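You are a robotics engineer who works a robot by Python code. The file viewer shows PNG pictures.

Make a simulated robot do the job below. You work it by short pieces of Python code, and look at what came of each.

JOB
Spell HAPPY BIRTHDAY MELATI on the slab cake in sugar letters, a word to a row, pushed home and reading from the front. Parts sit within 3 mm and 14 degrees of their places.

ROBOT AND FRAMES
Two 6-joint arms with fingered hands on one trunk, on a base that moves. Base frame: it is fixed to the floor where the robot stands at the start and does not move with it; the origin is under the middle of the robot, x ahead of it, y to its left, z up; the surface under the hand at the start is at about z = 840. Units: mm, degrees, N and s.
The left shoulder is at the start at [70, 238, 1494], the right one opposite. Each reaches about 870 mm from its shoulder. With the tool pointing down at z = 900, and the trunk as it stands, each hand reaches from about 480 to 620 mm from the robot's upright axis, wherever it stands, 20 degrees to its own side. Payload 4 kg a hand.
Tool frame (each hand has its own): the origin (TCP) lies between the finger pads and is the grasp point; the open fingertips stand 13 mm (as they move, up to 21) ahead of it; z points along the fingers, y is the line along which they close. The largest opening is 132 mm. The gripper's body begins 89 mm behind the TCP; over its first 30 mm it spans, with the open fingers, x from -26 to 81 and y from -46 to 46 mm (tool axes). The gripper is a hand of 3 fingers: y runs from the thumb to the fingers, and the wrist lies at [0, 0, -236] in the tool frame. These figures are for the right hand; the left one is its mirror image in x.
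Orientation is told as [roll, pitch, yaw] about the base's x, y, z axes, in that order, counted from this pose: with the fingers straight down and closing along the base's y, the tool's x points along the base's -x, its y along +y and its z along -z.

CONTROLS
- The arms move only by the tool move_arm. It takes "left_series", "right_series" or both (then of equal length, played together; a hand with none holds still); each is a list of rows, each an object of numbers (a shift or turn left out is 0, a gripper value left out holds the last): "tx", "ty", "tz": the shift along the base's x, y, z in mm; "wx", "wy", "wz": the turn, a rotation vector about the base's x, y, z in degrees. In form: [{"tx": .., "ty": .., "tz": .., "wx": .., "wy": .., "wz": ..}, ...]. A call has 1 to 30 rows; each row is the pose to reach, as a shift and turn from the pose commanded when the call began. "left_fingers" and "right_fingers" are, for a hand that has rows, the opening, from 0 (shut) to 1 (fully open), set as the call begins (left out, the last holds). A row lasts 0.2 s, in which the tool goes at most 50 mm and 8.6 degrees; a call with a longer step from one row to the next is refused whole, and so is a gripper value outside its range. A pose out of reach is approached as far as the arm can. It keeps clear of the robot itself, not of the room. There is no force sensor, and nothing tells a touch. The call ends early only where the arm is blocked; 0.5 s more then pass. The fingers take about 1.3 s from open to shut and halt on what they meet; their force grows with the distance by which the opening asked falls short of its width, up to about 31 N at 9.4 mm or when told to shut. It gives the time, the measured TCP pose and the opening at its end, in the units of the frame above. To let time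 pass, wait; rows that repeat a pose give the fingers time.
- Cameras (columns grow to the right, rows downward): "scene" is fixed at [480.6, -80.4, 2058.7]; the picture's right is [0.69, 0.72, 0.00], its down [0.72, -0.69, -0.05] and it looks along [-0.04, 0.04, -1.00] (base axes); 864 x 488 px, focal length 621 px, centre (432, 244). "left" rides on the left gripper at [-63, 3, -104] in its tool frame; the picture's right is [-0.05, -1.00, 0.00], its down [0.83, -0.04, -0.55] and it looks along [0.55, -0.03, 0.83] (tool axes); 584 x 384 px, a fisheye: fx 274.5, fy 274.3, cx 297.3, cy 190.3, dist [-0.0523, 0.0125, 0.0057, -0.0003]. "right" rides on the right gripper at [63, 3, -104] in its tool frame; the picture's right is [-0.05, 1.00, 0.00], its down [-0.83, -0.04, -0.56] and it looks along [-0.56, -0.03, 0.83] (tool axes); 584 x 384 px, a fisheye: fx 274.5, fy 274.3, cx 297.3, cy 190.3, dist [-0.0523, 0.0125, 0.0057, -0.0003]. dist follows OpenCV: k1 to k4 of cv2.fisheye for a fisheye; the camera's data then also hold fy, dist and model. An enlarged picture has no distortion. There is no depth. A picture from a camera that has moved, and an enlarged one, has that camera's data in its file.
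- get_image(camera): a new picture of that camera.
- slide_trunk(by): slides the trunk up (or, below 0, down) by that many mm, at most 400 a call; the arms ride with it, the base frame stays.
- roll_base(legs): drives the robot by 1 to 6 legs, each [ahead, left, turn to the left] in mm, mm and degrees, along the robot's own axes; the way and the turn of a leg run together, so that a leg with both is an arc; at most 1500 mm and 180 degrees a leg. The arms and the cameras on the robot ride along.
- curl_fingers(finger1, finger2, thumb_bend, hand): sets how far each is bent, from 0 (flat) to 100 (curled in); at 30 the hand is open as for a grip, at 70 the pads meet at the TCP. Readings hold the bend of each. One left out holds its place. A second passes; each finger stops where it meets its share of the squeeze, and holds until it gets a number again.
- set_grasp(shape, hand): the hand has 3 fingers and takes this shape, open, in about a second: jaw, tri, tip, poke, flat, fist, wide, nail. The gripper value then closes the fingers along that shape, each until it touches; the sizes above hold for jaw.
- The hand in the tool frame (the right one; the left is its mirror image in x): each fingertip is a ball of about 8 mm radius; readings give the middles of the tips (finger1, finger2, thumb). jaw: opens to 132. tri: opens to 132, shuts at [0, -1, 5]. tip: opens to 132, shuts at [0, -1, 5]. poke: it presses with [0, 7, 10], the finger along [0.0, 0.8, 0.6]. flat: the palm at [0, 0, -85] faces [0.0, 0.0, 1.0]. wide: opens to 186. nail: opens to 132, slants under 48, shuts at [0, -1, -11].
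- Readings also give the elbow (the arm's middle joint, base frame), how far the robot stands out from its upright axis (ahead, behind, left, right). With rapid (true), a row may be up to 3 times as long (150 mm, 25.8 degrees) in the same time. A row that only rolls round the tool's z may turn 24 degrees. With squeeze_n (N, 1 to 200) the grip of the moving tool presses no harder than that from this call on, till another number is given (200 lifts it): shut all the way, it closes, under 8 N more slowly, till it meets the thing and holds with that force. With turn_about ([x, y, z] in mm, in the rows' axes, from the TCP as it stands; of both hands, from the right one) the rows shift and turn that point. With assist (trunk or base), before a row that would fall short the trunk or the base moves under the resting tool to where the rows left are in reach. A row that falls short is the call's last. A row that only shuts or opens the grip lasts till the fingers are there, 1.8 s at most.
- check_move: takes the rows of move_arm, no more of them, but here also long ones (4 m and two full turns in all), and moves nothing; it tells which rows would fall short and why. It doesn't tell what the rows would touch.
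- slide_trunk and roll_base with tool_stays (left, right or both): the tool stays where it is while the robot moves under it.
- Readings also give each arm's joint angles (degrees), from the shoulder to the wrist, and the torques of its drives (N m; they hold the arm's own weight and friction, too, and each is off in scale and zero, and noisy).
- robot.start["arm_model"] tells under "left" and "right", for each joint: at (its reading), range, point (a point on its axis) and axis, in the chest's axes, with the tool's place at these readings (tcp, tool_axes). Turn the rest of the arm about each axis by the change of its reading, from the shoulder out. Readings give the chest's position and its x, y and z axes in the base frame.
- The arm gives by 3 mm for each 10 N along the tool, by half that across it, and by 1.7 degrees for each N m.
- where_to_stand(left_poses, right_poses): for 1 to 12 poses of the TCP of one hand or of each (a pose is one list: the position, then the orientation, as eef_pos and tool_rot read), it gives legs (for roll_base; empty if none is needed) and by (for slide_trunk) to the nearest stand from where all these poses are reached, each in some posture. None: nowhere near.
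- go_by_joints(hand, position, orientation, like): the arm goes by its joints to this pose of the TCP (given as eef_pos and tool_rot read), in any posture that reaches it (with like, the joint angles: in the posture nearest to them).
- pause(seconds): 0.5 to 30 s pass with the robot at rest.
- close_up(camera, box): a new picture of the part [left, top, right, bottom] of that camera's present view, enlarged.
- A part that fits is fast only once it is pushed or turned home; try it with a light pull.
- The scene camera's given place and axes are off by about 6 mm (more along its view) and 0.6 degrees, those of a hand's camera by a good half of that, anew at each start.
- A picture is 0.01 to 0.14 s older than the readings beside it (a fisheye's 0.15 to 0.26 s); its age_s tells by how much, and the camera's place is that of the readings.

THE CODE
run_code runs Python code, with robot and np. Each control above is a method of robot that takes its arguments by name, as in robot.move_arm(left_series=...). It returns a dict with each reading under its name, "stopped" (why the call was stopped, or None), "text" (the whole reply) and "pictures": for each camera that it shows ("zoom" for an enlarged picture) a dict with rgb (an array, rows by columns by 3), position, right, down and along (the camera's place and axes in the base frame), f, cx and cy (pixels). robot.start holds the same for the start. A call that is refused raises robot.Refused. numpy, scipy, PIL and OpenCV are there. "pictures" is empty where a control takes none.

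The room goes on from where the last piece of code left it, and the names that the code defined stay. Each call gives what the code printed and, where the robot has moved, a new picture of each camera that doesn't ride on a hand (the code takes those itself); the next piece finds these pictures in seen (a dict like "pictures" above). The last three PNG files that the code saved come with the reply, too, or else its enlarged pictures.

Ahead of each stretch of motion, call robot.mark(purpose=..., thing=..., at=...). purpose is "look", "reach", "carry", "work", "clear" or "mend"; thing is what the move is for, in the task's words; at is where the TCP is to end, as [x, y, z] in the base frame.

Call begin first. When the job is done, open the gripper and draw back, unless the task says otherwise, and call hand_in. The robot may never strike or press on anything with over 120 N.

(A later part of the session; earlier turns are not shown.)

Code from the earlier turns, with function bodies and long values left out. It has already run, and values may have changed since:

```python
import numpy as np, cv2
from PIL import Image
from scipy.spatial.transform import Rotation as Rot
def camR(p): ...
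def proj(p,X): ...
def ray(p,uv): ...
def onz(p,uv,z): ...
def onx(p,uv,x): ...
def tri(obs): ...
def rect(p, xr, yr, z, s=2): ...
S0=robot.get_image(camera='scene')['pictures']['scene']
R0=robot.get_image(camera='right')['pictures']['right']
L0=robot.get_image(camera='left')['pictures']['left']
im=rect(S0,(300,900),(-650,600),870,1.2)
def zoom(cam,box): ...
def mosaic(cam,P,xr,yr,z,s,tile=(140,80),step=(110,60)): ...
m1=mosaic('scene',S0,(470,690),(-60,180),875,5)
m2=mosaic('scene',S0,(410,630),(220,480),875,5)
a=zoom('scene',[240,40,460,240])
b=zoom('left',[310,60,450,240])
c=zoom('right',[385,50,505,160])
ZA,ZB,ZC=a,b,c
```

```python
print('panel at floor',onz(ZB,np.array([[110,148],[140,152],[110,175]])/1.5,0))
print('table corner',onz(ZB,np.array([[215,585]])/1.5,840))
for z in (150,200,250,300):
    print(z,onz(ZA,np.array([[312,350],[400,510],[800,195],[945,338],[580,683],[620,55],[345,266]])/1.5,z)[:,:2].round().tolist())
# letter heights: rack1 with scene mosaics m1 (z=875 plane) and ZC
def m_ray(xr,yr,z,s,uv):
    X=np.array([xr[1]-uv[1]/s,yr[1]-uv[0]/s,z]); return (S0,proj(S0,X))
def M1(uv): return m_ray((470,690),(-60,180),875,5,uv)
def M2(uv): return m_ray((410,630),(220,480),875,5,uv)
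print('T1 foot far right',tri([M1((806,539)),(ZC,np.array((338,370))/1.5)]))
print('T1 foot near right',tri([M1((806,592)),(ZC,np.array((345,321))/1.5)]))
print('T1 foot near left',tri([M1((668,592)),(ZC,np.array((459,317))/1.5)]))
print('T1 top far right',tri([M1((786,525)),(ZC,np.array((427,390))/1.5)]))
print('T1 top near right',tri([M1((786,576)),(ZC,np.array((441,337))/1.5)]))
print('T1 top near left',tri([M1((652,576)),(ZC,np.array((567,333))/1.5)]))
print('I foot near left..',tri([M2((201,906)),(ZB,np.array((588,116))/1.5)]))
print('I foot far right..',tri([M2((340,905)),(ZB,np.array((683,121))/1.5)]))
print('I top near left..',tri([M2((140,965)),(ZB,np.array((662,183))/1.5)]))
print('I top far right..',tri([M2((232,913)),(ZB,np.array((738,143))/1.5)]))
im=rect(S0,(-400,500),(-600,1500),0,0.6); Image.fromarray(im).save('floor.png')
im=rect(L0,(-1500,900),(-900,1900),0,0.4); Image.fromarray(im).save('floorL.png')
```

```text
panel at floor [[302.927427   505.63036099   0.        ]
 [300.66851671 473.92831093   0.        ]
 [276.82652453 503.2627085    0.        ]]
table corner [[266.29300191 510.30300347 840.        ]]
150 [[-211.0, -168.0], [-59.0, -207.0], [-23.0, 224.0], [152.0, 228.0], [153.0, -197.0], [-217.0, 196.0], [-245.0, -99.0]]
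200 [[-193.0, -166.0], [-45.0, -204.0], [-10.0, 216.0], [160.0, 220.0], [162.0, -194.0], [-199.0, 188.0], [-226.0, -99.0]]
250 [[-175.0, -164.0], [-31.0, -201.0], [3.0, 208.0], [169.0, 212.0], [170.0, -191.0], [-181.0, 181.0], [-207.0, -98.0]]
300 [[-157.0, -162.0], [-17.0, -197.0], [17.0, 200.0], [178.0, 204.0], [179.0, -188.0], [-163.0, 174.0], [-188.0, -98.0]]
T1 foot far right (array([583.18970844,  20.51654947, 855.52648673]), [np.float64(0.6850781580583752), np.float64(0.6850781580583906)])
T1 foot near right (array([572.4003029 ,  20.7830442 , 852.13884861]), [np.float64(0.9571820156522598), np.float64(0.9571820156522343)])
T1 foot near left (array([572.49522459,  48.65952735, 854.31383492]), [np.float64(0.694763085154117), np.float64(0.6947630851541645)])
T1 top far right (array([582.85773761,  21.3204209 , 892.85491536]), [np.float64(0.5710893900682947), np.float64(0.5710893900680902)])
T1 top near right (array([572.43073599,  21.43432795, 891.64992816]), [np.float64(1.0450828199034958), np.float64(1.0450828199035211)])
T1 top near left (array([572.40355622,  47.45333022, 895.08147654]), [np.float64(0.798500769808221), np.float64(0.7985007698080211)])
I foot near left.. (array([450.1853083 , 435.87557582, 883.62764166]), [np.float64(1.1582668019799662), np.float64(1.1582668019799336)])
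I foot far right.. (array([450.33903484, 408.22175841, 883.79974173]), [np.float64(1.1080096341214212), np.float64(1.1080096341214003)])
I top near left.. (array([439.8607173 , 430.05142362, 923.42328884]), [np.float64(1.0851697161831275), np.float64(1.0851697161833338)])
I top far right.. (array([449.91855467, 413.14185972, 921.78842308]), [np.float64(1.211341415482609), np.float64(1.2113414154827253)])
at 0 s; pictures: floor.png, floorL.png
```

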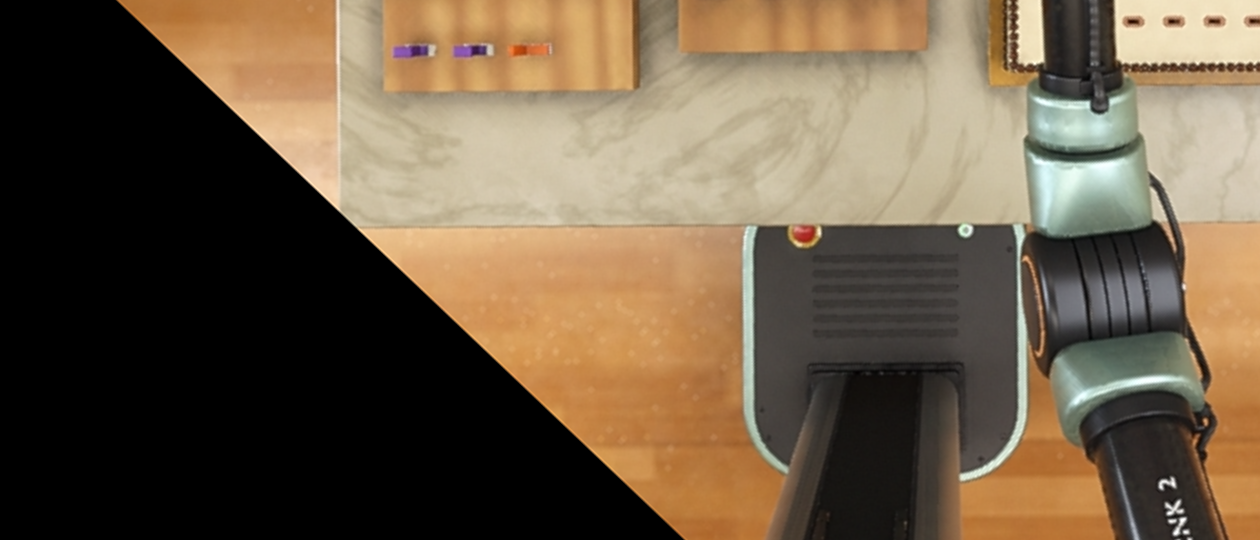

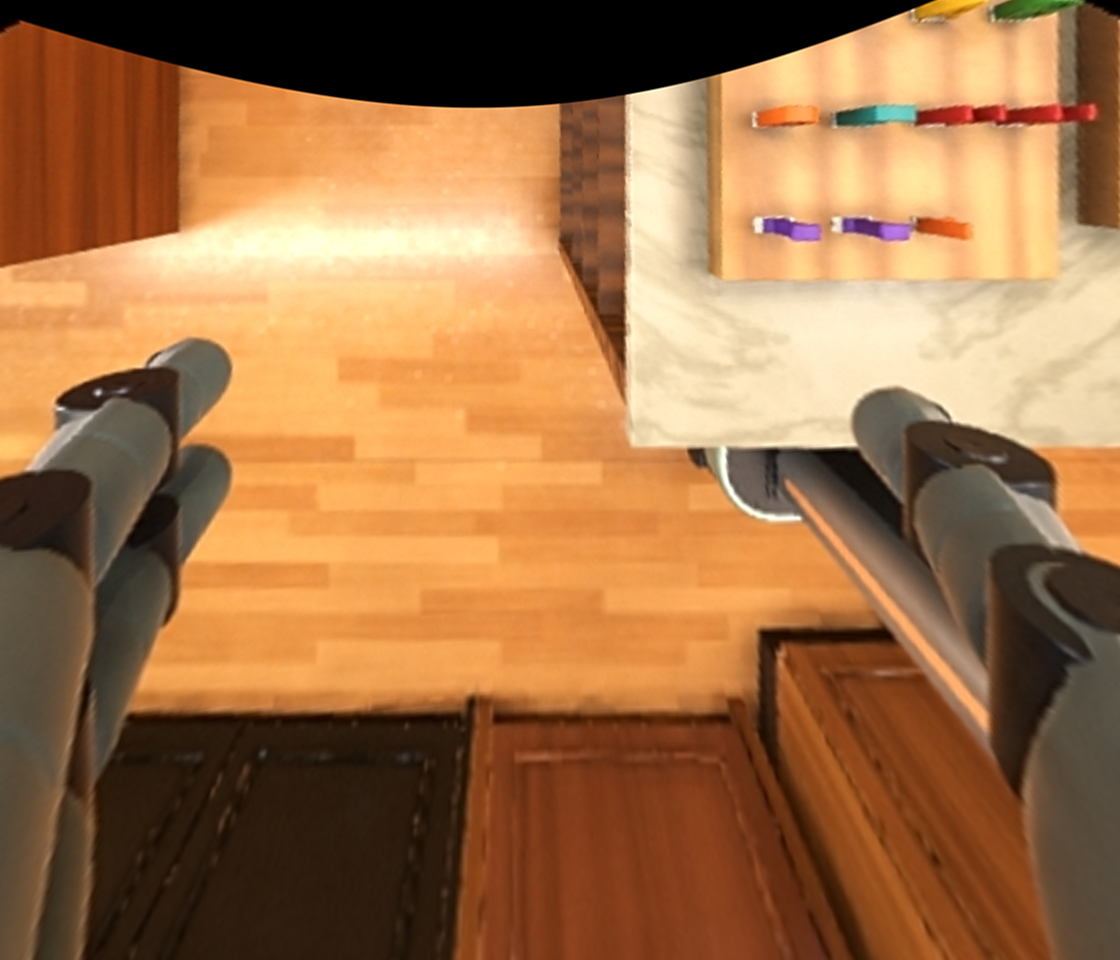

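```python
from scipy.optimize import least_squares
AM=robot.start['arm_model']['right']
Q0=np.array(AM['at']); RNG=np.array(AM['range']); IDX=[0,1,3,4,5,6]
def rotm(ax,a):
    ax=np.array(ax,float); ax/=np.linalg.norm(ax); a=np.radians(a)
    K=np.array([[0,-ax[2],ax[1]],[ax[2],0,-ax[0]],[-ax[1],ax[0],0]])
    return np.eye(3)+np.sin(a)*K+(1-np.cos(a))*K@K
def fk(q):
    R=np.eye(3); t=np.zeros(3); pts=[]
    for i in IDX:
        p=np.array(AM['point'][i]); pts.append(R@p+t)
        Ri=rotm(AM['axis'][i],q[i]-Q0[i]); t=R@(p-Ri@p)+t; R=R@Ri
    return R@np.array(AM['tcp'])+t, R@np.array(AM['tool_axes']).T, pts
RT0=np.diag([-1.,1,-1])
def toolR(rpy): return Rot.from_euler('xyz',rpy,degrees=True).as_matrix()@RT0
def ik(P,R,stand,q0=None):
    bx,by,th,dz=stand; Rb=rotm([0,0,1],th)
    Pc=Rb.T@(np.array(P)-np.array([bx,by,0]))-np.array([5.5,3,1490+dz]); Rc=Rb.T@R
    q0=np.array([50,10,0,60,0,-100,0.]) if q0 is None else np.array(q0,float)
    def f(x):
        q=np.zeros(7); q[IDX]=x; p,r,_=fk(q)
        return np.r_[p-Pc,300*Rot.from_matrix(r@Rc.T).as_rotvec()]
    s=least_squares(f,q0[IDX],method='lm'); q=np.zeros(7); q[IDX]=s.x
    q[6]=(q[6]+180)%360-180
    return q,np.linalg.norm(s.fun)
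T=[(594,422,905),(594,422,970),(443,422,905),(443,310,905),(594,254,905),(652,89,875),(652,89,970),(502,145,875),(502,-23,875),(577,-23,875),(598,-382,935),(598,-382,1000),(598,-230,935),(534,-438,935),(534,-172,935),(468,-400,935),(468,-210,935)]
np.set_printoptions(precision=1,suppress=True,linewidth=200)
for stand in [(-35,150,45,-200),(-35,150,45,-280)]:
    print(stand)
    for P in T:
        q,e=ik(P,toolR([0,0,90]),stand); print(P,q,round(e,1))
```

```text
(-35, 150, 45, -200)
(594, 422, 905) [  46.3    1.8    0.    58.1    1.2 -104.6 -136. ] 0.0
(594, 422, 970) [  49.8    1.8    0.    63.7    1.2 -113.7 -135.9] 0.0
(443, 422, 905) [  26.1  -15.1    0.    90.3  -15.3 -116.6 -135.1] 0.0
(443, 310, 905) [  13.3   -2.9    0.   111.4   -3.5 -124.8 -136.3] 0.0
(594, 254, 905) [  24.2   22.8    0.    90.7   22.9 -115.  -134.8] 0.0
(652, 89, 875) [   7.8   52.     0.    86.3   51.6  -95.7 -138. ] 0.0
(652, 89, 970) [  11.5   61.8    0.    93.4   62.4 -103.3 -131.9] 0.0
(502, 145, 875) [  -7.2   46.3    0.   117.2   47.  -101.9 -115.3] 0.0
(502, -23, 875) [ -40.2   90.     0.   109.9   74.9  -60.2 -110.1] 69.7
(577, -23, 875) [ -35.1   90.     0.    95.9   86.4  -59.6 -128.1] 40.6
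(598, -382, 935) [ -90.3   90.     0.   383.     0.1 -289.7  -45. ] 28.9
(598, -382, 1000) [  89.6   90.     0.   348.9 -179.8 -277.7  -45. ] 30.2
(598, -230, 935) [-43.9  90.    0.   42.1 126.2 -72.7 167.8] 89.9
(534, -438, 935) [-126.8   90.     0.   388.8   40.2 -289.9  -63.1] 25.2
(534, -172, 935) [ -40.2   90.     0.    60.7  114.1  -71.9 -172. ] 140.2
(468, -400, 935) [-314.3   90.     0.   321.5  231.6 -291.9  -74.2] 42.5
(468, -210, 935) [ 117.9   90.     0.   305.2  -44.5 -418.2  169.8] 140.5
(-35, 150, 45, -280)
(594, 422, 905) [  50.9    1.9    0.    64.5    1.2 -115.6 -135.9] 0.0
(594, 422, 970) [  56.7    1.9    0.    66.1    1.1 -122.9 -136. ] 0.0
(443, 422, 905) [  32.9  -16.5    0.    95.3  -17.7 -128.1 -137. ] 0.0
(443, 310, 905) [  21.9   -3.3    0.   116.4   -4.7 -138.5 -137.3] 0.0
(594, 254, 905) [  31.    24.9    0.    95.6   26.4 -126.2 -132.1] 0.0
(652, 89, 875) [  10.5   60.5    0.    92.7   60.8 -102.  -132.7] 0.0
(652, 89, 970) [  20.2   65.7    0.    95.4   67.5 -112.5 -129.7] 0.0
(502, 145, 875) [  -2.6   59.7    0.   123.8   62.8 -104.2 -105.3] 0.0
(502, -23, 875) [ -24.2   90.     0.   113.1   81.2  -79.9 -110.3] 102.8
(577, -23, 875) [ -20.5   90.     0.    96.    88.6  -78.  -128.8] 70.7
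(598, -382, 935) [  89.5   90.     0.   351.8 -179.7 -274.4  -45. ] 33.3
(598, -382, 1000) [ -89.7   90.     0.   354.2   -0.5 -260.2  -45. ] 35.5
(598, -230, 935) [-18.8  90.    0.   33.1 106.9 -92.5 166.6] 107.8
(534, -438, 935) [-156.7   90.     0.   379.    67.3   86.9  -62.5] 38.2
(534, -172, 935) [ -18.1   90.     0.    52.6  102.9  -95.  -173.9] 164.5
(468, -400, 935) [ 378.    90.     0.   328.6 -824.9 -271.8  -75.2] 64.9
(468, -210, 935) [ 149.    90.     0.   314.9 -249.2 -270.3   -3.8] 179.3
at 0 s; pictures: none, as the robot has not moved
```

```python
# fast analytic position IK for wrist point
qz=np.array([0,0,0,0,0,0,0.]); p,r,pts=fk(qz); print([x.round(1) for x in pts],p,r.round(2))
for e in (0,45,90):
    q=qz.copy(); q[3]=e; print(e,fk(q)[2][4]-fk(q)[2][1])
def axes(q):
    R=np.eye(3); out=[]
    for i in IDX:
        out.append(R@np.array(AM['axis'][i])); R=R@rotm(AM['axis'][i],q[i]-Q0[i])
    return out
print([a.round(3).tolist() for a in axes(qz)])
```

```text
[array([  66.2, -170.1,    0.4]), array([  66.2, -239.9,    0.3]), array([  96.9, -239.4, -320.2]), array([  67.3, -239.3, -421.2]), array([  67.8, -239. , -635.8]), array([  67.9, -238.9, -690.8])] [  68.4 -238.6 -872.1] [[ 0.  1.  0.]
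 [ 1. -0.  0.]
 [ 0.  0. -1.]]
0 [   1.6    0.9 -636.1]
45 [ 233.2    0.8 -564.2]
90 [ 346.3    0.5 -349.6]
[[0.0, -1.0, -0.002], [-1.0, 0.0, -0.003], [0.0, -1.0, -0.001], [0.003, 0.001, -1.0], [-0.0, -1.0, -0.001], [0.003, 0.001, -1.0]]
at 0 s; pictures: none, as the robot has not moved
```

```python
EE=np.array([30.7,-320.5]); FF=np.array([-29.1,-315.6])
es=np.radians(np.linspace(12,144,400))
Fx=FF[0]*np.cos(es)-FF[1]*np.sin(es); Fz=FF[0]*np.sin(es)+FF[1]*np.cos(es)
DD=np.hypot(EE[0]+Fx,EE[1]+Fz)
def aik(P,stand):
    bx,by,th,dz=stand; P=np.atleast_2d(np.array(P,float)); c,s=np.cos(np.radians(th)),np.sin(np.radians(th))
    dx,dy=P[:,0]-bx,P[:,1]-by
    x=c*dx+s*dy-71.7; y=-s*dx+c*dy+237; z=P[:,2]+236-(1490+dz)
    d=np.sqrt(x*x+y*y+z*z); e=np.interp(-d,-DD,es)
    fx=FF[0]*np.cos(e)-FF[1]*np.sin(e); fz=FF[0]*np.sin(e)+FF[1]*np.cos(e)
    wx=EE[0]+fx; wz=EE[1]+fz; sa=y/wz; a=np.arcsin(np.clip(sa,-1,1))
    pit=np.arctan2(x,-z)-np.arctan2(wx,-wz*np.cos(a))
    # forearm direction
    ux,uz=np.sin(e),-np.cos(e); uy=uz*np.sin(a); uz=uz*np.cos(a)
    vz=ux*np.sin(pit)+uz*np.cos(pit); vx=ux*np.cos(pit)-uz*np.sin(pit)
    wp=np.degrees(np.arccos(-vz)); az=np.degrees(np.arctan2(uy,vx))+th
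    return dict(d=d,sa=sa,a=np.degrees(a),pit=np.degrees(pit),e=np.degrees(e),wp=wp,az=az)
def margin(P,stand):
    k=aik(P,stand)
    return np.minimum.reduce([636-k['d'],(0.97-k['sa'])*350,(k['sa']+0.39)*450,(115-k['wp'])*5,(k['pit']+66)*5])
R2=[(x,y,z) for x,ys in [(594,(422,366,310,254)),(519,(422,366,310,254)),(443,(422,366,310))] for y in ys for z in (905,965)]
R1=[(x,y,z) for x,ys in [(652,(89,33)),(577,(89,33,-23)),(502,(145,89,-23))] for y in ys for z in (875,965)]
CK=[(x,y,z) for x,ys in [(598,(-230,-382)),(534,(-172,-300,-438)),(468,(-210,-400))] for y in ys for z in (935,1000)]
def search(P,ths=range(-20,91,5),dzs=range(-300,1,20),n=5):
    out=[]
    for th in ths:
        ext=110+125*abs(np.cos(np.radians(th)))+115*abs(np.sin(np.radians(th)))
        for bx in (250-ext,220-ext,190-ext):
            for by in range(-300,600,20):
                for dz in dzs:
                    out.append((margin(P,(bx,by,th,dz)).min(),round(bx),by,th,dz))
    out.sort(reverse=True); return out[:n]
print('all',search(R2+R1+CK))
print('R1+CK',search(R1+CK))
print('R2',search(R2))
print('CK',search(CK))
```

```text
all [(np.float64(-57.666701657872196), -22, 200, 25, -20), (np.float64(-58.88671440005396), -22, 220, 25, 0), (np.float64(-59.34122016249294), -22, 220, 25, -20), (np.float64(-59.67046757125474), -77, 240, 20, -160), (np.float64(-60.33405345627608), -77, 220, 20, -140)]
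R1+CK [(np.float64(-6.539051570871152), -3, 180, 10, -80), (np.float64(-6.671759648019288), -3, 160, 10, -80), (np.float64(-10.326912845649417), -3, 200, 10, -100), (np.float64(-11.631203188215636), -3, 160, 10, -60), (np.float64(-13.29908571177163), -11, 160, 15, -40)]
R2 [(np.float64(67.718655408485), -28, 440, 35, 0), (np.float64(66.1245502214109), -26, 500, 30, 0), (np.float64(65.2785697165051), -30, 340, 45, 0), (np.float64(64.43017824889148), -30, 380, 40, 0), (np.float64(64.09853857831922), -26, 480, 30, 0)]
CK [(np.float64(47.53884811403145), -26, -280, 30, 0), (np.float64(47.45667752440113), -22, -240, 25, 0), (np.float64(47.166636761852374), -52, -120, 25, 0), (np.float64(47.06369814305344), -60, -300, 40, 0), (np.float64(46.476610775879294), -17, -200, 20, 0)]
at 0 s; pictures: none, as the robot has not moved
```

```python
import time
pk={'Y1':(652,33),'Y2':(652,89),'R':(577,-23),'T1':(577,33),'T2':(577,89),'M':(502,-23),'P1':(502,89),'P2':(502,145)}
pk2={'A1':(594,422),'A2':(594,366),'A3':(594,310),'B':(594,254),'D':(519,422),'E':(519,366),'H1':(519,310),'H2':(519,254),'I1':(443,422),'I2':(443,366),'L':(443,310)}
sl={}
for w,x,y0 in [('HAPPY',598,-230),('BIRTHDAY',534,-172),('MELATI',468,-210)]:
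    for i,ch in enumerate(w): sl[w[0].lower()+str(i)+ch]=(x,y0-38*i)
bys=np.arange(-400,700,10)
for th,bx,dz in [(0,0,-100),(0,0,-140),(15,-15,-60),(15,-15,-100),(25,-25,-60)]:
    print('---',th,bx,dz)
    for D,zs in ((pk,(875,950)),(pk2,(905,970)),(sl,(935,1005))):
        s=''
        for n,(x,y) in D.items():
            m=np.array([margin([(x,y,z) for z in zs],(bx,by,th,dz)).min() for by in bys]); ok=bys[m>4]
            s+=f' {n}:{ok.min()}..{ok.max()}({m.max():.0f})' if len(ok) else f' {n}:none({m.max():.0f})'
        print(s)
```

```text
--- 0 0 -100
 Y1:none(-8) Y2:none(-8) R:30..470(54) T1:90..520(55) T2:140..580(54) M:80..580(71) P1:200..690(72) P2:250..690(71)
 A1:470..690(51) A2:410..690(51) A3:350..690(51) B:300..690(51) D:520..690(23) E:470..690(22) H1:410..690(30) H2:360..690(48) I1:none(1) I2:none(3) L:450..690(28)
 h0H:-180..270(43) h1A:-220..240(44) h2P:-250..200(44) h3P:-290..160(43) h4Y:-330..120(43) b0B:-70..430(54) b1I:-110..390(53) b2R:-150..360(52) b3T:-190..320(53) b4H:-220..280(54) b5D:-260..240(54) b6A:-300..200(53) b7Y:-340..170(52) m0M:180..460(71) m1E:140..420(70) m2L:110..390(70) m3A:70..350(70) m4T:30..310(71) m5I:-10..270(71)
--- 0 0 -140
 Y1:200..340(8) Y2:260..400(8) R:40..500(47) T1:100..560(48) T2:150..620(48) M:90..610(65) P1:450..690(64) P2:260..690(66)
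 A1:480..690(32) A2:420..690(33) A3:370..690(34) B:310..690(44) D:none(-4) E:none(-3) H1:none(1) H2:650..690(21) I1:none(-25) I2:none(-22) L:none(2)
 h0H:-170..300(37) h1A:-210..260(36) h2P:-250..230(36) h3P:-280..190(36) h4Y:-320..150(36) b0B:280..450(43) b1I:240..410(44) b2R:210..380(45) b3T:170..340(44) b4H:130..300(43) b5D:90..260(43) b6A:50..220(44) b7Y:20..190(45) m0M:230..480(56) m1E:190..440(55) m2L:150..400(55) m3A:120..370(56) m4T:80..330(56) m5I:40..290(56)
--- 15 -15 -60
 Y1:150..340(12) Y2:200..390(12) R:-100..470(74) T1:-40..530(74) T2:10..590(74) M:-70..570(107) P1:40..680(106) P2:100..690(108)
 A1:340..690(71) A2:290..690(72) A3:230..690(73) B:170..690(73) D:360..690(62) E:310..690(92) H1:250..690(96) H2:190..690(99) I1:440..690(80) I2:380..690(96) L:330..690(92)
 h0H:-330..290(71) h1A:-370..250(71) h2P:-400..220(70) h3P:-400..180(70) h4Y:-400..140(70) b0B:-240..430(81) b1I:-270..390(82) b2R:-310..350(84) b3T:-350..320(83) b4H:-390..280(81) b5D:-400..240(81) b6A:-400..200(82) b7Y:-400..160(84) m0M:-200..170(76) m1E:-240..130(77) m2L:-280..380(79) m3A:-320..50(81) m4T:-360..10(78) m5I:-390..-20(76)
--- 15 -15 -100
 Y1:60..420(31) Y2:120..480(31) R:-140..510(79) T1:-80..570(80) T2:-30..620(79) M:-60..600(87) P1:60..690(89) P2:110..690(85)
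 A1:310..690(51) A2:250..690(59) A3:200..690(74) B:140..690(74) D:380..690(36) E:320..690(74) H1:270..690(78) H2:210..690(79) I1:640..690(65) I2:580..690(73) L:520..650(76)
 h0H:-360..320(69) h1A:-400..280(68) h2P:-400..240(68) h3P:-400..210(68) h4Y:-400..170(69) b0B:-220..450(63) b1I:-260..420(65) b2R:-300..380(66) b3T:-340..340(66) b4H:-370..300(64) b5D:-400..260(63) b6A:-140..230(65) b7Y:-180..190(66) m0M:30..130(62) m1E:0..90(63) m2L:-40..50(61) m3A:-80..10(58) m4T:-120..-20(59) m5I:-160..-60(62)
--- 25 -25 -60
 Y1:30..400(33) Y2:90..460(33) R:-160..480(94) T1:-100..540(94) T2:-50..600(94) M:-210..310(106) P1:-100..420(105) P2:-40..480(106)
 A1:280..690(94) A2:220..690(95) A3:170..690(94) B:110..690(94) D:210..690(97) E:160..690(94) H1:100..640(96) H2:40..580(96) I1:340..680(93) I2:290..620(95) L:230..560(95)
 h0H:-390..300(84) h1A:-400..260(83) h2P:-400..220(83) h3P:-400..190(85) h4Y:-400..150(85) b0B:-390..140(82) b1I:-400..100(80) b2R:-400..60(78) b3T:-400..20(77) b4H:-400..-20(79) b5D:-400..-50(82) b6A:-310..-90(80) b7Y:-340..-130(78) m0M:-310..30(77) m1E:-350..-10(74) m2L:-390..-40(76) m3A:-400..-80(79) m4T:-240..-120(80) m5I:-270..-160(77)
at 0 s; pictures: none, as the robot has not moved
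```

```python
bys=np.arange(-300,560,10)
def feas(x,y,zs,th,bx,dz,flip=False):
    P=np.array([(x,y-by,z) for by in bys for z in zs],float); k=aik(P,(bx,0,th,dz))
    ok=(k['d']<624)&(k['sa']<0.93)&(k['sa']>-0.33)&(k['wp']<112)&(k['pit']>-55)
    if flip: ok&=k['az']>13
    return ok.reshape(len(bys),-1).all(1)
import random
Dm=np.abs(bys[:,None]-bys[None,:]).astype(float); Cm=Dm+200*(Dm>0)
def plan(th,bx,dz,iters=1500,seed=0):
    F={n:feas(*p,(875,935),th,bx,dz,True) for n,p in pk.items()}
    F.update({n:feas(*p,(905,960),th,bx,dz) for n,p in pk2.items()})
    F.update({n:feas(*p,(935,1000),th,bx,dz) for n,p in sl.items()})
    bad=[n for n in F if not F[n].any()]
    if bad: return 1e9,bad,None
    pool={}
    for n in list(pk)+list(pk2): pool.setdefault(n[0],[]).append(n)
    jobs=[[pool[s[-1]].pop(),s] for s in sl]
    def cost(jobs,back=False):
        c=np.where(bys==0,0,1e6); bp=[]
        for j in jobs:
            for n in j:
                M=c[:,None]+Cm; bp.append(M.argmin(0)); c=np.where(F[n],M.min(0),1e7)
        if not back: return c.min()
        i=c.argmin(); out=[]
        for b in bp[::-1]: out.append(bys[i]); i=b[i]
        return out[::-1]
    rnd=random.Random(seed); cur=cost(jobs)
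    for it in range(iters):
        J=[list(j) for j in jobs]; a,b=rnd.sample(range(19),2)
        if J[a][0][0]==J[b][0][0] and rnd.random()<.7: J[a][0],J[b][0]=J[b][0],J[a][0]
        else: J.insert(b,J.pop(a))
        c=cost(J)
        if c<=cur+40*(1-it/iters)*rnd.random(): jobs,cur=J,c
    return cur,jobs,cost(jobs,True)
t=time.time()
for th in (15,20,25,30):
    ext=110+125*np.cos(np.radians(th))+115*np.sin(np.radians(th)); bx=round(245-ext)
    for dz in (-40,-60,-80,-100):
        c,j,b=plan(th,bx,dz,400); print(th,bx,dz,c,j if b is None else '')
print(time.time()-t)
```

```text
15 -16 -40 1000000000.0 ['Y1', 'Y2']
15 -16 -60 1000000000.0 ['Y1', 'Y2']
15 -16 -80 1000000000.0 ['Y1', 'Y2']
15 -16 -100 1000000000.0 ['I1', 'I2']
20 -22 -40 1000000000.0 ['Y1', 'Y2']
20 -22 -60 1000000000.0 ['Y2']
20 -22 -80 8560.0 
20 -22 -100 1000000000.0 ['I1']
25 -27 -40 9450.0 
25 -27 -60 8960.0 
25 -27 -80 9850.0 
25 -27 -100 1000000000.0 ['I1']
30 -31 -40 10380.0 
30 -31 -60 10530.0 
30 -31 -80 10890.0 
30 -31 -100 12280.0 
2.194063186645508
at 0 s; pictures: none, as the robot has not moved
```

```python
BY,TH=np.meshgrid(np.arange(-120,441,20),np.arange(-10,56,5)); BY=BY.ravel().astype(float); TH=TH.ravel().astype(float)
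def bxof(th): return 245-(110+125*np.cos(np.radians(th))+115*np.abs(np.sin(np.radians(th))))
BX=bxof(TH)
def feas2(x,y,zs,dz,flip=False):
    ok=np.ones(len(BY),bool)
    for z in zs:
        k=aik(np.tile([x,y,z],(len(BY),1)),(BX,BY,TH,dz))
        ok&=(k['d']<624)&(k['sa']<0.93)&(k['sa']>-0.33)&(k['wp']<112)&(k['pit']>-55)
        if flip: ok&=k['az']>13
    return ok
D2=np.hypot(BY[:,None]-BY[None,:],6*(TH[:,None]-TH[None,:])); C2=D2+250*(D2>0)
def plan2(dz,iters,seed=0,jobs=None):
    F={n:feas2(*p,(875,935),dz,True) for n,p in pk.items()}
    F.update({n:feas2(*p,(905,960),dz) for n,p in pk2.items()})
    F.update({n:feas2(*p,(935,1000),dz) for n,p in sl.items()})
    F={n:np.flatnonzero(v) for n,v in F.items()}
    bad=[n for n in F if not len(F[n])]
    if bad: return 1e9,bad,None
    pool={}
    for n in list(pk)+list(pk2): pool.setdefault(n[0],[]).append(n)
    jobs=jobs or [[pool[s[-1]].pop(),s] for s in sl]
    cache={}
    def cost(jobs,back=False):
        prev='start'; F['start']=np.flatnonzero((BY==0)&(TH==0)); c=np.zeros(1); bp=[]; seq=[n for j in jobs for n in j]
        for n in seq:
            if (prev,n) not in cache: cache[prev,n]=C2[np.ix_(F[prev],F[n])]
            M=c[:,None]+cache[prev,n]; c=M.min(0); prev=n
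            if back: bp.append(M.argmin(0))
        if not back: return c.min()
        i=c.argmin(); out=[]
        for b,n in zip(bp[::-1],seq[::-1]): out.append((int(BY[F[n][i]]),int(TH[F[n][i]]))); i=b[i]
        return out[::-1]
    rnd=random.Random(seed); cur=cost(jobs)
    for it in range(iters):
        J=[list(j) for j in jobs]; a,b=rnd.sample(range(19),2)
        if J[a][0][0]==J[b][0][0] and rnd.random()<.7: J[a][0],J[b][0]=J[b][0],J[a][0]
        else: J.insert(b,J.pop(a))
        c=cost(J)
        if c<=cur+60*(1-it/iters)*rnd.random(): jobs,cur=J,c
    return cur,jobs,cost(jobs,True)
t=time.time(); res={}
for dz in (-40,-60,-80,-100,-120):
    res[dz]=plan2(dz,3000); print(dz,res[dz][0],time.time()-t)
dz=min(res,key=lambda d:res[d][0]); c,J,B=res[dz]
for i,j in enumerate(J): print(j,B[2*i],B[2*i+1])
```

```text
-40 5309.22648756632 3.144575595855713
-60 4788.10643059974 6.418428897857666
-80 5007.233156777155 9.542988061904907
-100 5182.238228911324 12.283682823181152
-120 6430.8238879205555 14.401225090026855
['P2', 'h2P'] (120, 25) (120, 25)
['Y1', 'h4Y'] (120, 25) (120, 25)
['Y2', 'b7Y'] (120, 25) (100, 15)
['M', 'm0M'] (100, 15) (100, 15)
['R', 'b2R'] (100, 15) (100, 15)
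['P1', 'h3P'] (100, 15) (100, 15)
['T1', 'b3T'] (100, 15) (100, 15)
['I1', 'm5I'] (140, 40) (120, 5)
['T2', 'm4T'] (120, 5) (120, 5)
['A3', 'h1A'] (240, 20) (240, 20)
['H1', 'h0H'] (240, 20) (240, 20)
['I2', 'b1I'] (300, 25) (340, 15)
['L', 'm2L'] (340, 15) (340, 10)
['B', 'b0B'] (340, 10) (340, 10)
['A2', 'b6A'] (340, 10) (180, 15)
['D', 'b5D'] (260, 25) (220, 15)
['H2', 'b4H'] (220, 15) (220, 15)
['E', 'm1E'] (400, 10) (400, 10)
['A1', 'm3A'] (400, 10) (320, 10)
at 0 s; pictures: none, as the robot has not moved
```

```python
PLAN=[(j[0],j[1],B[2*i],B[2*i+1]) for i,j in enumerate(J)]
def look(cam,P,pts,pad=4,minw=40):
    uv=proj(P,np.array(pts,float)); lo=uv.min(0)-pad; hi=uv.max(0)+pad
    c=(lo+hi)/2; h=np.maximum((hi-lo)/2,minw/2); H_,W_=P['rgb'].shape[:2]
    lo=np.maximum(c-h,0); hi=np.minimum(c+h,[W_,H_])
    return zoom(cam,[*lo,*hi])
def warp(Z,W):
    q=proj(Z,W).astype(np.float32)
    return cv2.remap(Z['rgb'],q[...,0]-0.5,q[...,1]-0.5,cv2.INTER_CUBIC)
def gridz(c,hx,hy,s):
    xs=c[0]+hx-(np.arange(int(2*hx*s))+.5)/s; ys=c[1]+hy-(np.arange(int(2*hy*s))+.5)/s
    Y,X=np.meshgrid(ys,xs); return np.stack([X,Y,np.full_like(X,c[2])],-1)
def gridx(c,hz,hy,s):
    zs=c[2]+hz-(np.arange(int(2*hz*s))+.5)/s; ys=c[1]+hy-(np.arange(int(2*hy*s))+.5)/s
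    Y,Zz=np.meshgrid(ys,zs); return np.stack([np.full_like(Y,c[0]),Y,Zz],-1)
def corners(W): return [W[0,0],W[0,-1],W[-1,0],W[-1,-1]]
ims=[]
for cam,P,c in [('right',R0,(534,-172,915)),('right',R0,(598,-230,915)),('scene',S0,(534,-362,915)),('right',R0,(534,-362,915))]:
    W=gridz(c,15,20,15); Z=look(cam,P,corners(W)); ims.append(warp(Z,W)); print(Z['f'],Z['rgb'].shape)
Image.fromarray(np.vstack([np.hstack(ims[:2]),np.hstack(ims[2:])])).save('a.png')
ims=[]
for cam,P,c in [('left',L0,(589,422,902)),('left',L0,(589,254,902)),('right',R0,(647,33,873)),('right',R0,(572,-23,873))]:
    W=gridx(c,30,25,8); Z=look(cam,P,corners(W)); ims.append(warp(Z,W))
Image.fromarray(np.hstack(ims)).save('b.png')
```

```text
2178.6 (584, 584, 3)
2178.6 (584, 584, 3)
7571.9 (488, 864, 3)
1562.3 (584, 584, 3)
Traceback (most recent call last):
  File "code14", line 24, in <module>
    W=gridx(c,30,25,8); Z=look(cam,P,corners(W)); ims.append(warp(Z,W))
                          ~~~~^^^^^^^^^^^^^^^^^^
  File "code14", line 7, in look
    return zoom(cam,[*lo,*hi])
  File "code5", line 2, in zoom
    def zoom(cam,box): return robot.close_up(camera=cam,box=[int(round(v)) for v in box])['pictures']['zoom']
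                              ~~~~~~~~~~~~~~^^^^^^^^^^^^^^^^^^^^^^^^^^^^^^^^^^^^^^^^^^^^^
Refused: the box must be [left, top, right, bottom]
at 0 s; pictures: a.png
```

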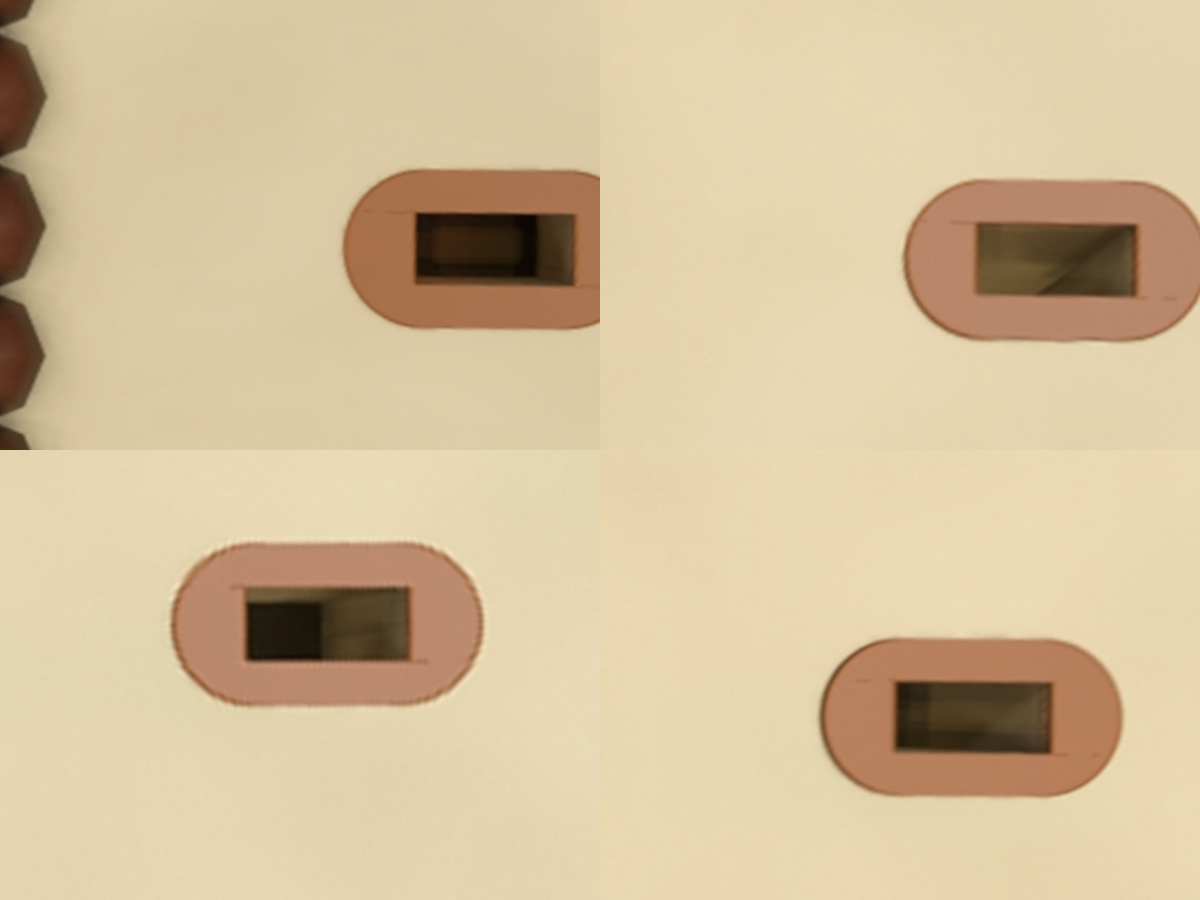

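```python
def look(cam,P,pts,pad=4,minw=40):
    uv=proj(P,np.array(pts,float)); lo=uv.min(0)-pad; hi=uv.max(0)+pad
    c=(lo+hi)/2; h=np.maximum((hi-lo)/2,minw/2); H_,W_=P['rgb'].shape[:2]
    lo=np.clip(c-h,0,[W_-20,H_-20]); hi=np.clip(c+h,lo+20,[W_,H_])
    return zoom(cam,[*lo,*hi])
from scipy import ndimage as ndi
def edge_sub(prof,i0,sign,w=6):
    g=sign*np.gradient(ndi.gaussian_filter1d(prof,1.0)); a=max(i0-w,1); b=min(i0+w+1,len(prof)-1)
    i=a+np.argmax(g[a:b]); d=g[i-1]-2*g[i]+g[i+1]
    return i+(0.5*(g[i-1]-g[i+1])/d if d<0 else 0)+0.5
def find_slot(cam,P,c,hx=14,hy=24,s=12,Z=None):
    W=gridz(c,hx,hy,s)
    uv=proj(P,np.array(c,float)); H_,W_=P['rgb'].shape[:2]
    if not(3<uv[0]<W_-3 and 3<uv[1]<H_-3): return None
    Z=Z or look(cam,P,corners(W)); im=warp(Z,W); r=im[...,0].astype(float); r=ndi.gaussian_filter(r,1)
    bg=np.median(r); lab,n=ndi.label(ndi.binary_opening(r<0.62*bg,iterations=3)); best=None
    for k,slc in enumerate(ndi.find_objects(lab)):
        h=(slc[0].stop-slc[0].start)/s; w=(slc[1].stop-slc[1].start)/s
        if 3.8<h<6.2 and 9.3<w<12.5:
            d=np.hypot((slc[0].start+slc[0].stop)/2-hx*s,(slc[1].start+slc[1].stop)/2-hy*s)
            if best is None or d<best[0]: best=(d,slc)
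    if best is None: return dict(ok=False,im=im)
    a,b=best[1]; m=int(1.0*s)
    pv=r[:,b.start+m:b.stop-m].mean(1); ph=r[a.start+m:a.stop-m].mean(0)
    t,bo=edge_sub(pv,a.start,-1),edge_sub(pv,a.stop,1); l,ri=edge_sub(ph,b.start,-1),edge_sub(ph,b.stop,1)
    X=np.array([c[0]+hx-(t+bo)/2/s,c[1]+hy-(l+ri)/2/s,c[2]])
    im=im.copy(); cv2.rectangle(im,(int(l),int(t)),(int(ri),int(bo)),(0,255,0),1)
    return dict(ok=True,X=X,size=((bo-t)/s,(ri-l)/s),im=im,pos=Z['position'].copy(),R=camR(Z),dc=camR(Z).T@(X-Z['position'])/np.linalg.norm(X-Z['position']))
OBS=[]  # (view, cam, name, pos, R, direction in camera axes)
np.set_printoptions(precision=2)
for view,cam,P,off in [('S0','scene',S0,(3,-2)),('R0','right',R0,(-2,-10))]:
    for n,(x,y) in sl.items():
        f=find_slot(cam,P,(x+off[0],y+off[1],910))
        if f and f['ok']:
            OBS.append((view,cam,n,f['pos'],f['R'],f['dc'])); print(view,n,f['X'],np.array(f['size']))
ims=[]
for cam,P,c in [('left',L0,(592,422,902)),('left',L0,(592,254,902)),('right',R0,(648,35,873)),('right',R0,(572,-21,873))]:
    W=gridx(c,30,25,7); Z=look(cam,P,corners(W)); ims.append(warp(Z,W))
Image.fromarray(np.hstack(ims)).save('b.png')
```

```text
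S0 h2P [ 603.02 -308.39  910.  ] [ 4.96 11.02]
S0 h3P [ 603.14 -346.1   910.  ] [ 4.95 11.01]
S0 h4Y [ 603.28 -383.79  910.  ] [ 4.96 11.02]
S0 b2R [ 537.21 -252.01  910.  ] [ 4.95 10.95]
S0 b3T [ 537.35 -289.72  910.  ] [ 4.95 10.97]
S0 b4H [ 537.49 -327.43  910.  ] [ 4.95 10.97]
S0 b5D [ 537.63 -365.12  910.  ] [ 4.96 11.  ]
S0 b6A [ 537.78 -402.79  910.  ] [ 4.95 10.97]
S0 b7Y [ 537.92 -440.45  910.  ] [ 4.96 10.97]
S0 m1E [ 471.65 -252.21  910.  ] [ 4.89 10.93]
S0 m2L [ 471.8  -289.92  910.  ] [ 4.91 10.96]
S0 m3A [ 471.96 -327.61  910.  ] [ 4.9  10.97]
S0 m4T [ 472.13 -365.29  910.  ] [ 4.89 11.01]
S0 m5I [ 472.27 -402.94  910.  ] [ 4.91 10.96]
R0 h0H [ 596.87 -241.97  910.  ] [ 4.95 10.94]
R0 h1A [ 596.52 -279.18  910.  ] [ 4.91 10.86]
R0 h2P [ 596.19 -316.29  910.  ] [ 4.9  10.77]
R0 h3P [ 595.9 -353.3  910. ] [ 4.89 10.7 ]
R0 h4Y [ 595.52 -390.25  910.  ] [ 4.89 10.62]
R0 b0B [ 532.36 -185.45  910.  ] [ 4.88 10.83]
R0 b1I [ 532.08 -222.77  910.  ] [ 4.87 10.82]
R0 b2R [ 531.82 -259.94  910.  ] [ 4.85 10.75]
R0 b3T [ 531.6  -297.01  910.  ] [ 4.85 10.75]
R0 b4H [ 531.35 -334.01  910.  ] [ 4.83 10.69]
R0 b5D [ 531.14 -370.88  910.  ] [ 4.82 10.64]
R0 b6A [ 530.85 -407.7   910.  ] [ 4.78 10.51]
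R0 b7Y [ 530.59 -444.37  910.  ] [ 4.75 10.43]
R0 m4T [ 466.77 -369.95  910.  ] [ 4.85 10.58]
R0 m5I [ 466.62 -406.64  910.  ] [ 4.65 10.2 ]
at 0 s; pictures: b.png
```

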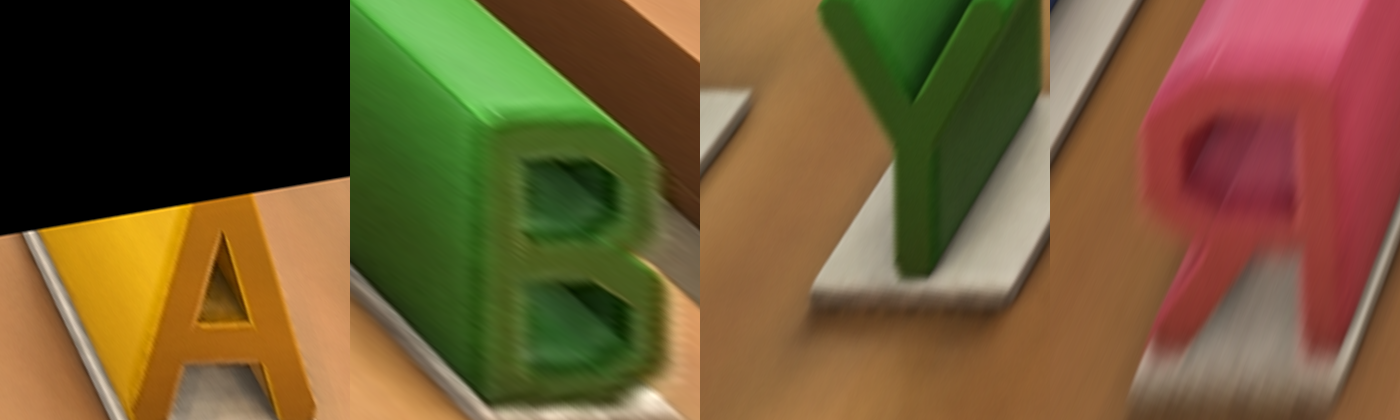

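```python
ST={}
def upd(r):
    ST['r']=r; ST['p']=np.array(r['right_eef_pos']); ST['rot']=np.array(r['right_tool_rot']); ST['base']=np.array(r['robot x, y, heading'])
    print('t',r['time'],'stop',r['stopped'],'tcp',r['right_eef_pos'],r['right_tool_rot'],'w',r['right_gripper_width'],'q',r['right_joint angles'],'base',r['robot x, y, heading'],'chest z',r['chest position'][2])
    return r
upd(robot.start)
def leg_to(x,y,th):
    b=ST['base']; d=rotm([0,0,1],-b[2])[:2,:2]@(np.array([x,y])-b[:2]); dth=th-b[2]; h=np.radians(dth)/2
    v=rotm([0,0,1],-dth/2)[:2,:2]@d/(np.sinc(h/np.pi))
    return [float(v[0]),float(v[1]),float(dth)]
lg=leg_to(-38,120,25); print(lg)
robot.mark(purpose='reach',thing='letter P',at=[505,145,885])
r=upd(robot.roll_base(legs=[lg]))
print(r['text'])
```

```text
t 0.0 stop None tcp [598.1, -166.1, 1069.0] [-0.1, 0.1, 0.0] w 132.0 q [36.6, -8.8, 0.0, 67.6, -7.2, -104.4, -86.6] base [-2.2, -0.6, 0.1] chest z 1494.3
[-8.80841932111256, 126.49056972106933, 24.9]
t 1.9 stop None tcp [578.3, 219.2, 1069.7] [0.0, 0.2, 24.9] w 132.0 q [36.7, -8.6, 0.0, 67.5, -7.2, -104.4, -86.6] base [-35.0, 121.6, 24.6] chest z 1494.2
time: 1.9
left_eef_pos: [100.7, 834.7, 1122.4]
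left_tool_rot: [0.0, 0.0, 24.9]
left_gripper_width: 131.8
left_shape: jaw
left_bend: [30.0, 30.0, 30.0]
left_fingertips: [[-11.3, 74.8, 5.5], [11.3, 73.7, 5.2], [0.2, -74.8, 4.2]]
left_joint angles: [4.2, 65.7, 0.0, 83.1, 65.5, -91.4, 83.7]
left_joint torques: [10.53, 9.32, -0.73, 3.37, 0.0, 0.09, -0.25]
left_elbow: [-159.1, 644.6, 1366.9]
right_eef_pos: [578.3, 219.2, 1069.7]
right_tool_rot: [0.0, 0.2, 24.9]
right_gripper_width: 132.0
right_shape: jaw
right_bend: [30.0, 30.0, 30.0]
right_fingertips: [[11.7, 74.3, 4.2], [-12.2, 74.3, 5.0], [0.1, -74.9, 3.6]]
right_joint angles: [36.7, -8.6, 0.0, 67.5, -7.2, -104.4, -86.6]
right_joint torques: [12.5, -2.48, -0.91, 5.52, -0.08, -0.25, 0.08]
right_elbow: [300.9, 68.0, 1258.2]
trunk travel left (down, up): [-940.0, 0.0]
robot x, y, heading: [-35.0, 121.6, 24.6]
stands out: [639.0, 263.0, 673.0, 302.0]
chest position: [-30.4, 120.3, 1494.2]
chest axes: [[0.907, 0.4211, -0.0032], [-0.4211, 0.907, 0.0015], [0.0035, 0.0, 1.0]]
at 2 s; pictures: scene
```

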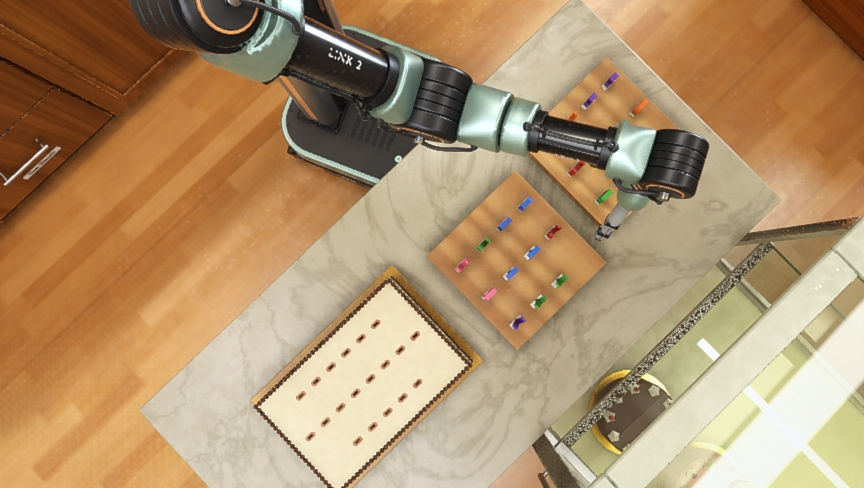

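```python
S1=robot.get_image(camera='scene')['pictures']['scene']
have={o[2] for o in OBS if o[1]=='scene'}
for n,(x,y) in sl.items():
    if n in have: continue
    f=find_slot('scene',S1,(x+3,y-4,910))
    if f and f['ok']:
        OBS.append(('S0','scene',n,f['pos'],f['R'],f['dc'])); print(n,f['X'],np.array(f['size']))
R1=robot.get_image(camera='right')['pictures']['right']
Image.fromarray(R1['rgb']).resize((1168,768),Image.LANCZOS).save('a.png')
ims=[]
for c in [(502,145,855),(502,89,855),(577,89,855),(652,89,855),(519,254,884),(594,254,884),(519,310,884),(594,366,884)]:
    W=gridz(c,17,26,8); Z=look('right',R1,corners(W)); ims.append(warp(Z,W))
Image.fromarray(np.vstack([np.hstack(ims[:4]),np.hstack(ims[4:])])).save('b.png')
```

```text
h0H [ 602.75 -232.93  910.  ] [ 4.95 11.01]
h1A [ 602.88 -270.67  910.  ] [ 4.95 11.  ]
b0B [ 536.92 -176.54  910.  ] [ 4.94 10.95]
b1I [ 537.07 -214.28  910.  ] [ 4.94 10.96]
m0M [ 471.49 -214.5   910.  ] [ 4.9  10.94]
at 2 s; pictures: a.png, b.png
```

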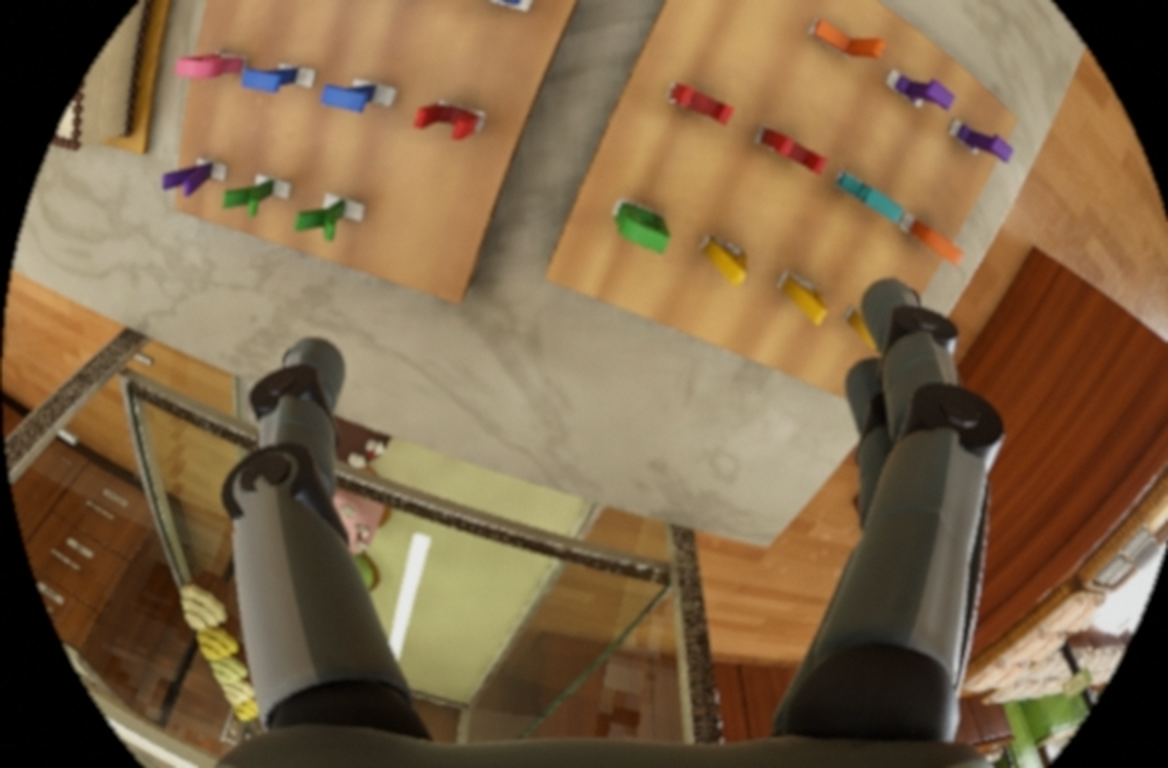

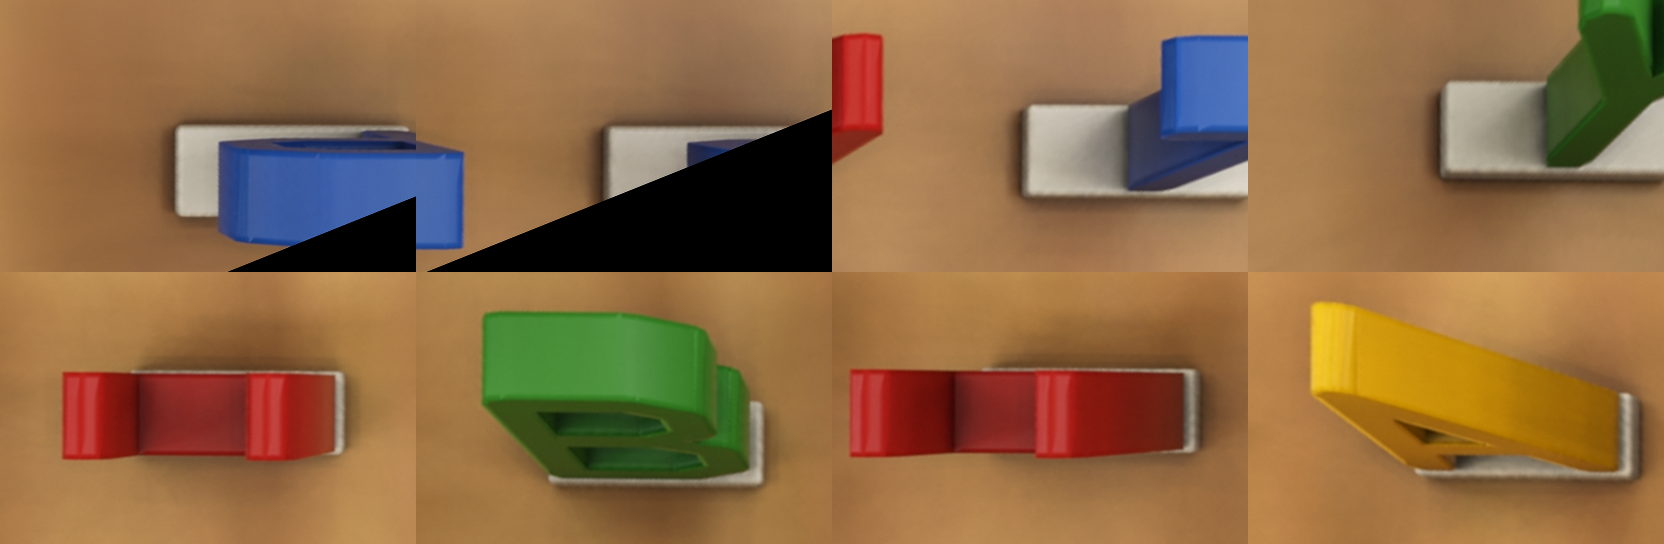

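```python
ims=[]
for c in [(651,88,870),(577,88,870),(594,254,870),(594,366,870)]:
    W=gridz(c,11,20,18); Z=look('right',R1,corners(W)); ims.append(warp(Z,W))
Image.fromarray(np.vstack([np.hstack(ims[:2]),np.hstack(ims[2:])])).save('b.png')
print(ims[0][:,200:260].mean(1)[::4].round().astype(int).tolist())
print(ims[0][190:230].mean(0)[:260:4].round().astype(int).tolist())
```

```text
[[172, 126, 84], [171, 126, 84], [171, 127, 84], [170, 126, 83], [171, 126, 84], [171, 126, 84], [171, 126, 84], [171, 126, 84], [171, 126, 84], [171, 126, 84], [170, 126, 84], [170, 126, 84], [170, 127, 84], [170, 126, 83], [169, 126, 83], [169, 126, 83], [168, 125, 83], [168, 125, 83], [167, 125, 83], [167, 124, 82], [166, 124, 82], [166, 123, 82], [165, 122, 81], [164, 122, 81], [163, 121, 80], [162, 121, 80], [161, 120, 80], [160, 120, 80], [160, 119, 79], [158, 119, 79], [157, 118, 79], [156, 117, 79], [157, 117, 79], [156, 116, 78], [155, 116, 78], [154, 115, 78], [153, 114, 77], [152, 114, 77], [152, 113, 77], [149, 111, 76], [146, 109, 75], [144, 107, 74], [141, 106, 74], [146, 114, 84], [161, 133, 105], [172, 148, 122], [177, 155, 130], [176, 155, 132], [172, 154, 131], [168, 151, 130], [164, 148, 128], [160, 144, 125], [157, 142, 123], [154, 140, 121], [153, 139, 120], [153, 138, 120], [152, 138, 119], [152, 138, 119], [151, 137, 119], [150, 138, 119], [150, 137, 119], [150, 137, 119], [150, 137, 118], [149, 136, 118], [149, 136, 117], [148, 135, 116], [148, 135, 117], [148, 135, 116], [147, 134, 116], [147, 134, 116], [147, 134, 116], [148, 135, 117], [149, 136, 117], [148, 136, 117], [148, 135, 117], [148, 135, 117], [149, 135, 117], [149, 135, 117], [149, 136, 117], [149, 136, 117], [149, 136, 117], [150, 137, 118], [150, 137, 118], [151, 138, 119], [150, 137, 119], [150, 137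, 119], [150, 137, 118], [150, 136, 118], [150, 137, 118], [150, 136, 117], [147, 131, 112], [138, 120, 100], [123, 104, 84], [108, 88, 68], [99, 78, 59], [92, 70, 51], [86, 61, 40], [92, 63, 39], [104, 71, 44]]
[[178, 133, 85], [176, 132, 84], [175, 132, 83], [175, 131, 83], [175, 131, 83], [174, 131, 83], [174, 130, 83], [174, 130, 83], [174, 130, 83], [174, 129, 83], [174, 129, 83], [173, 129, 84], [173, 129, 84], [172, 128, 83], [172, 128, 83], [171, 127, 83], [171, 127, 83], [171, 127, 83], [170, 127, 83], [170, 126, 83], [169, 125, 83], [169, 125, 83], [168, 125, 83], [168, 124, 83], [168, 124, 83], [167, 123, 82], [167, 123, 83], [167, 123, 82], [166, 123, 82], [166, 122, 82], [165, 122, 82], [165, 122, 82], [164, 121, 82], [164, 121, 81], [163, 120, 81], [162, 120, 81], [162, 120, 81], [162, 119, 80], [161, 119, 80], [160, 119, 80], [159, 118, 80], [157, 116, 79], [156, 115, 79], [154, 114, 79], [152, 113, 77], [150, 111, 76], [146, 107, 74], [140, 102, 70], [132, 96, 65], [125, 90, 61], [118, 84, 57], [110, 78, 53], [101, 70, 47], [87, 60, 40], [90, 69, 51], [118, 103, 87], [137, 124, 108], [156, 144, 127], [183, 172, 153], [204, 195, 175], [212, 203, 183], [211, 203, 184], [209, 202, 183], [208, 201, 182], [208, 200, 181]]
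at 2 s; pictures: b.png
```

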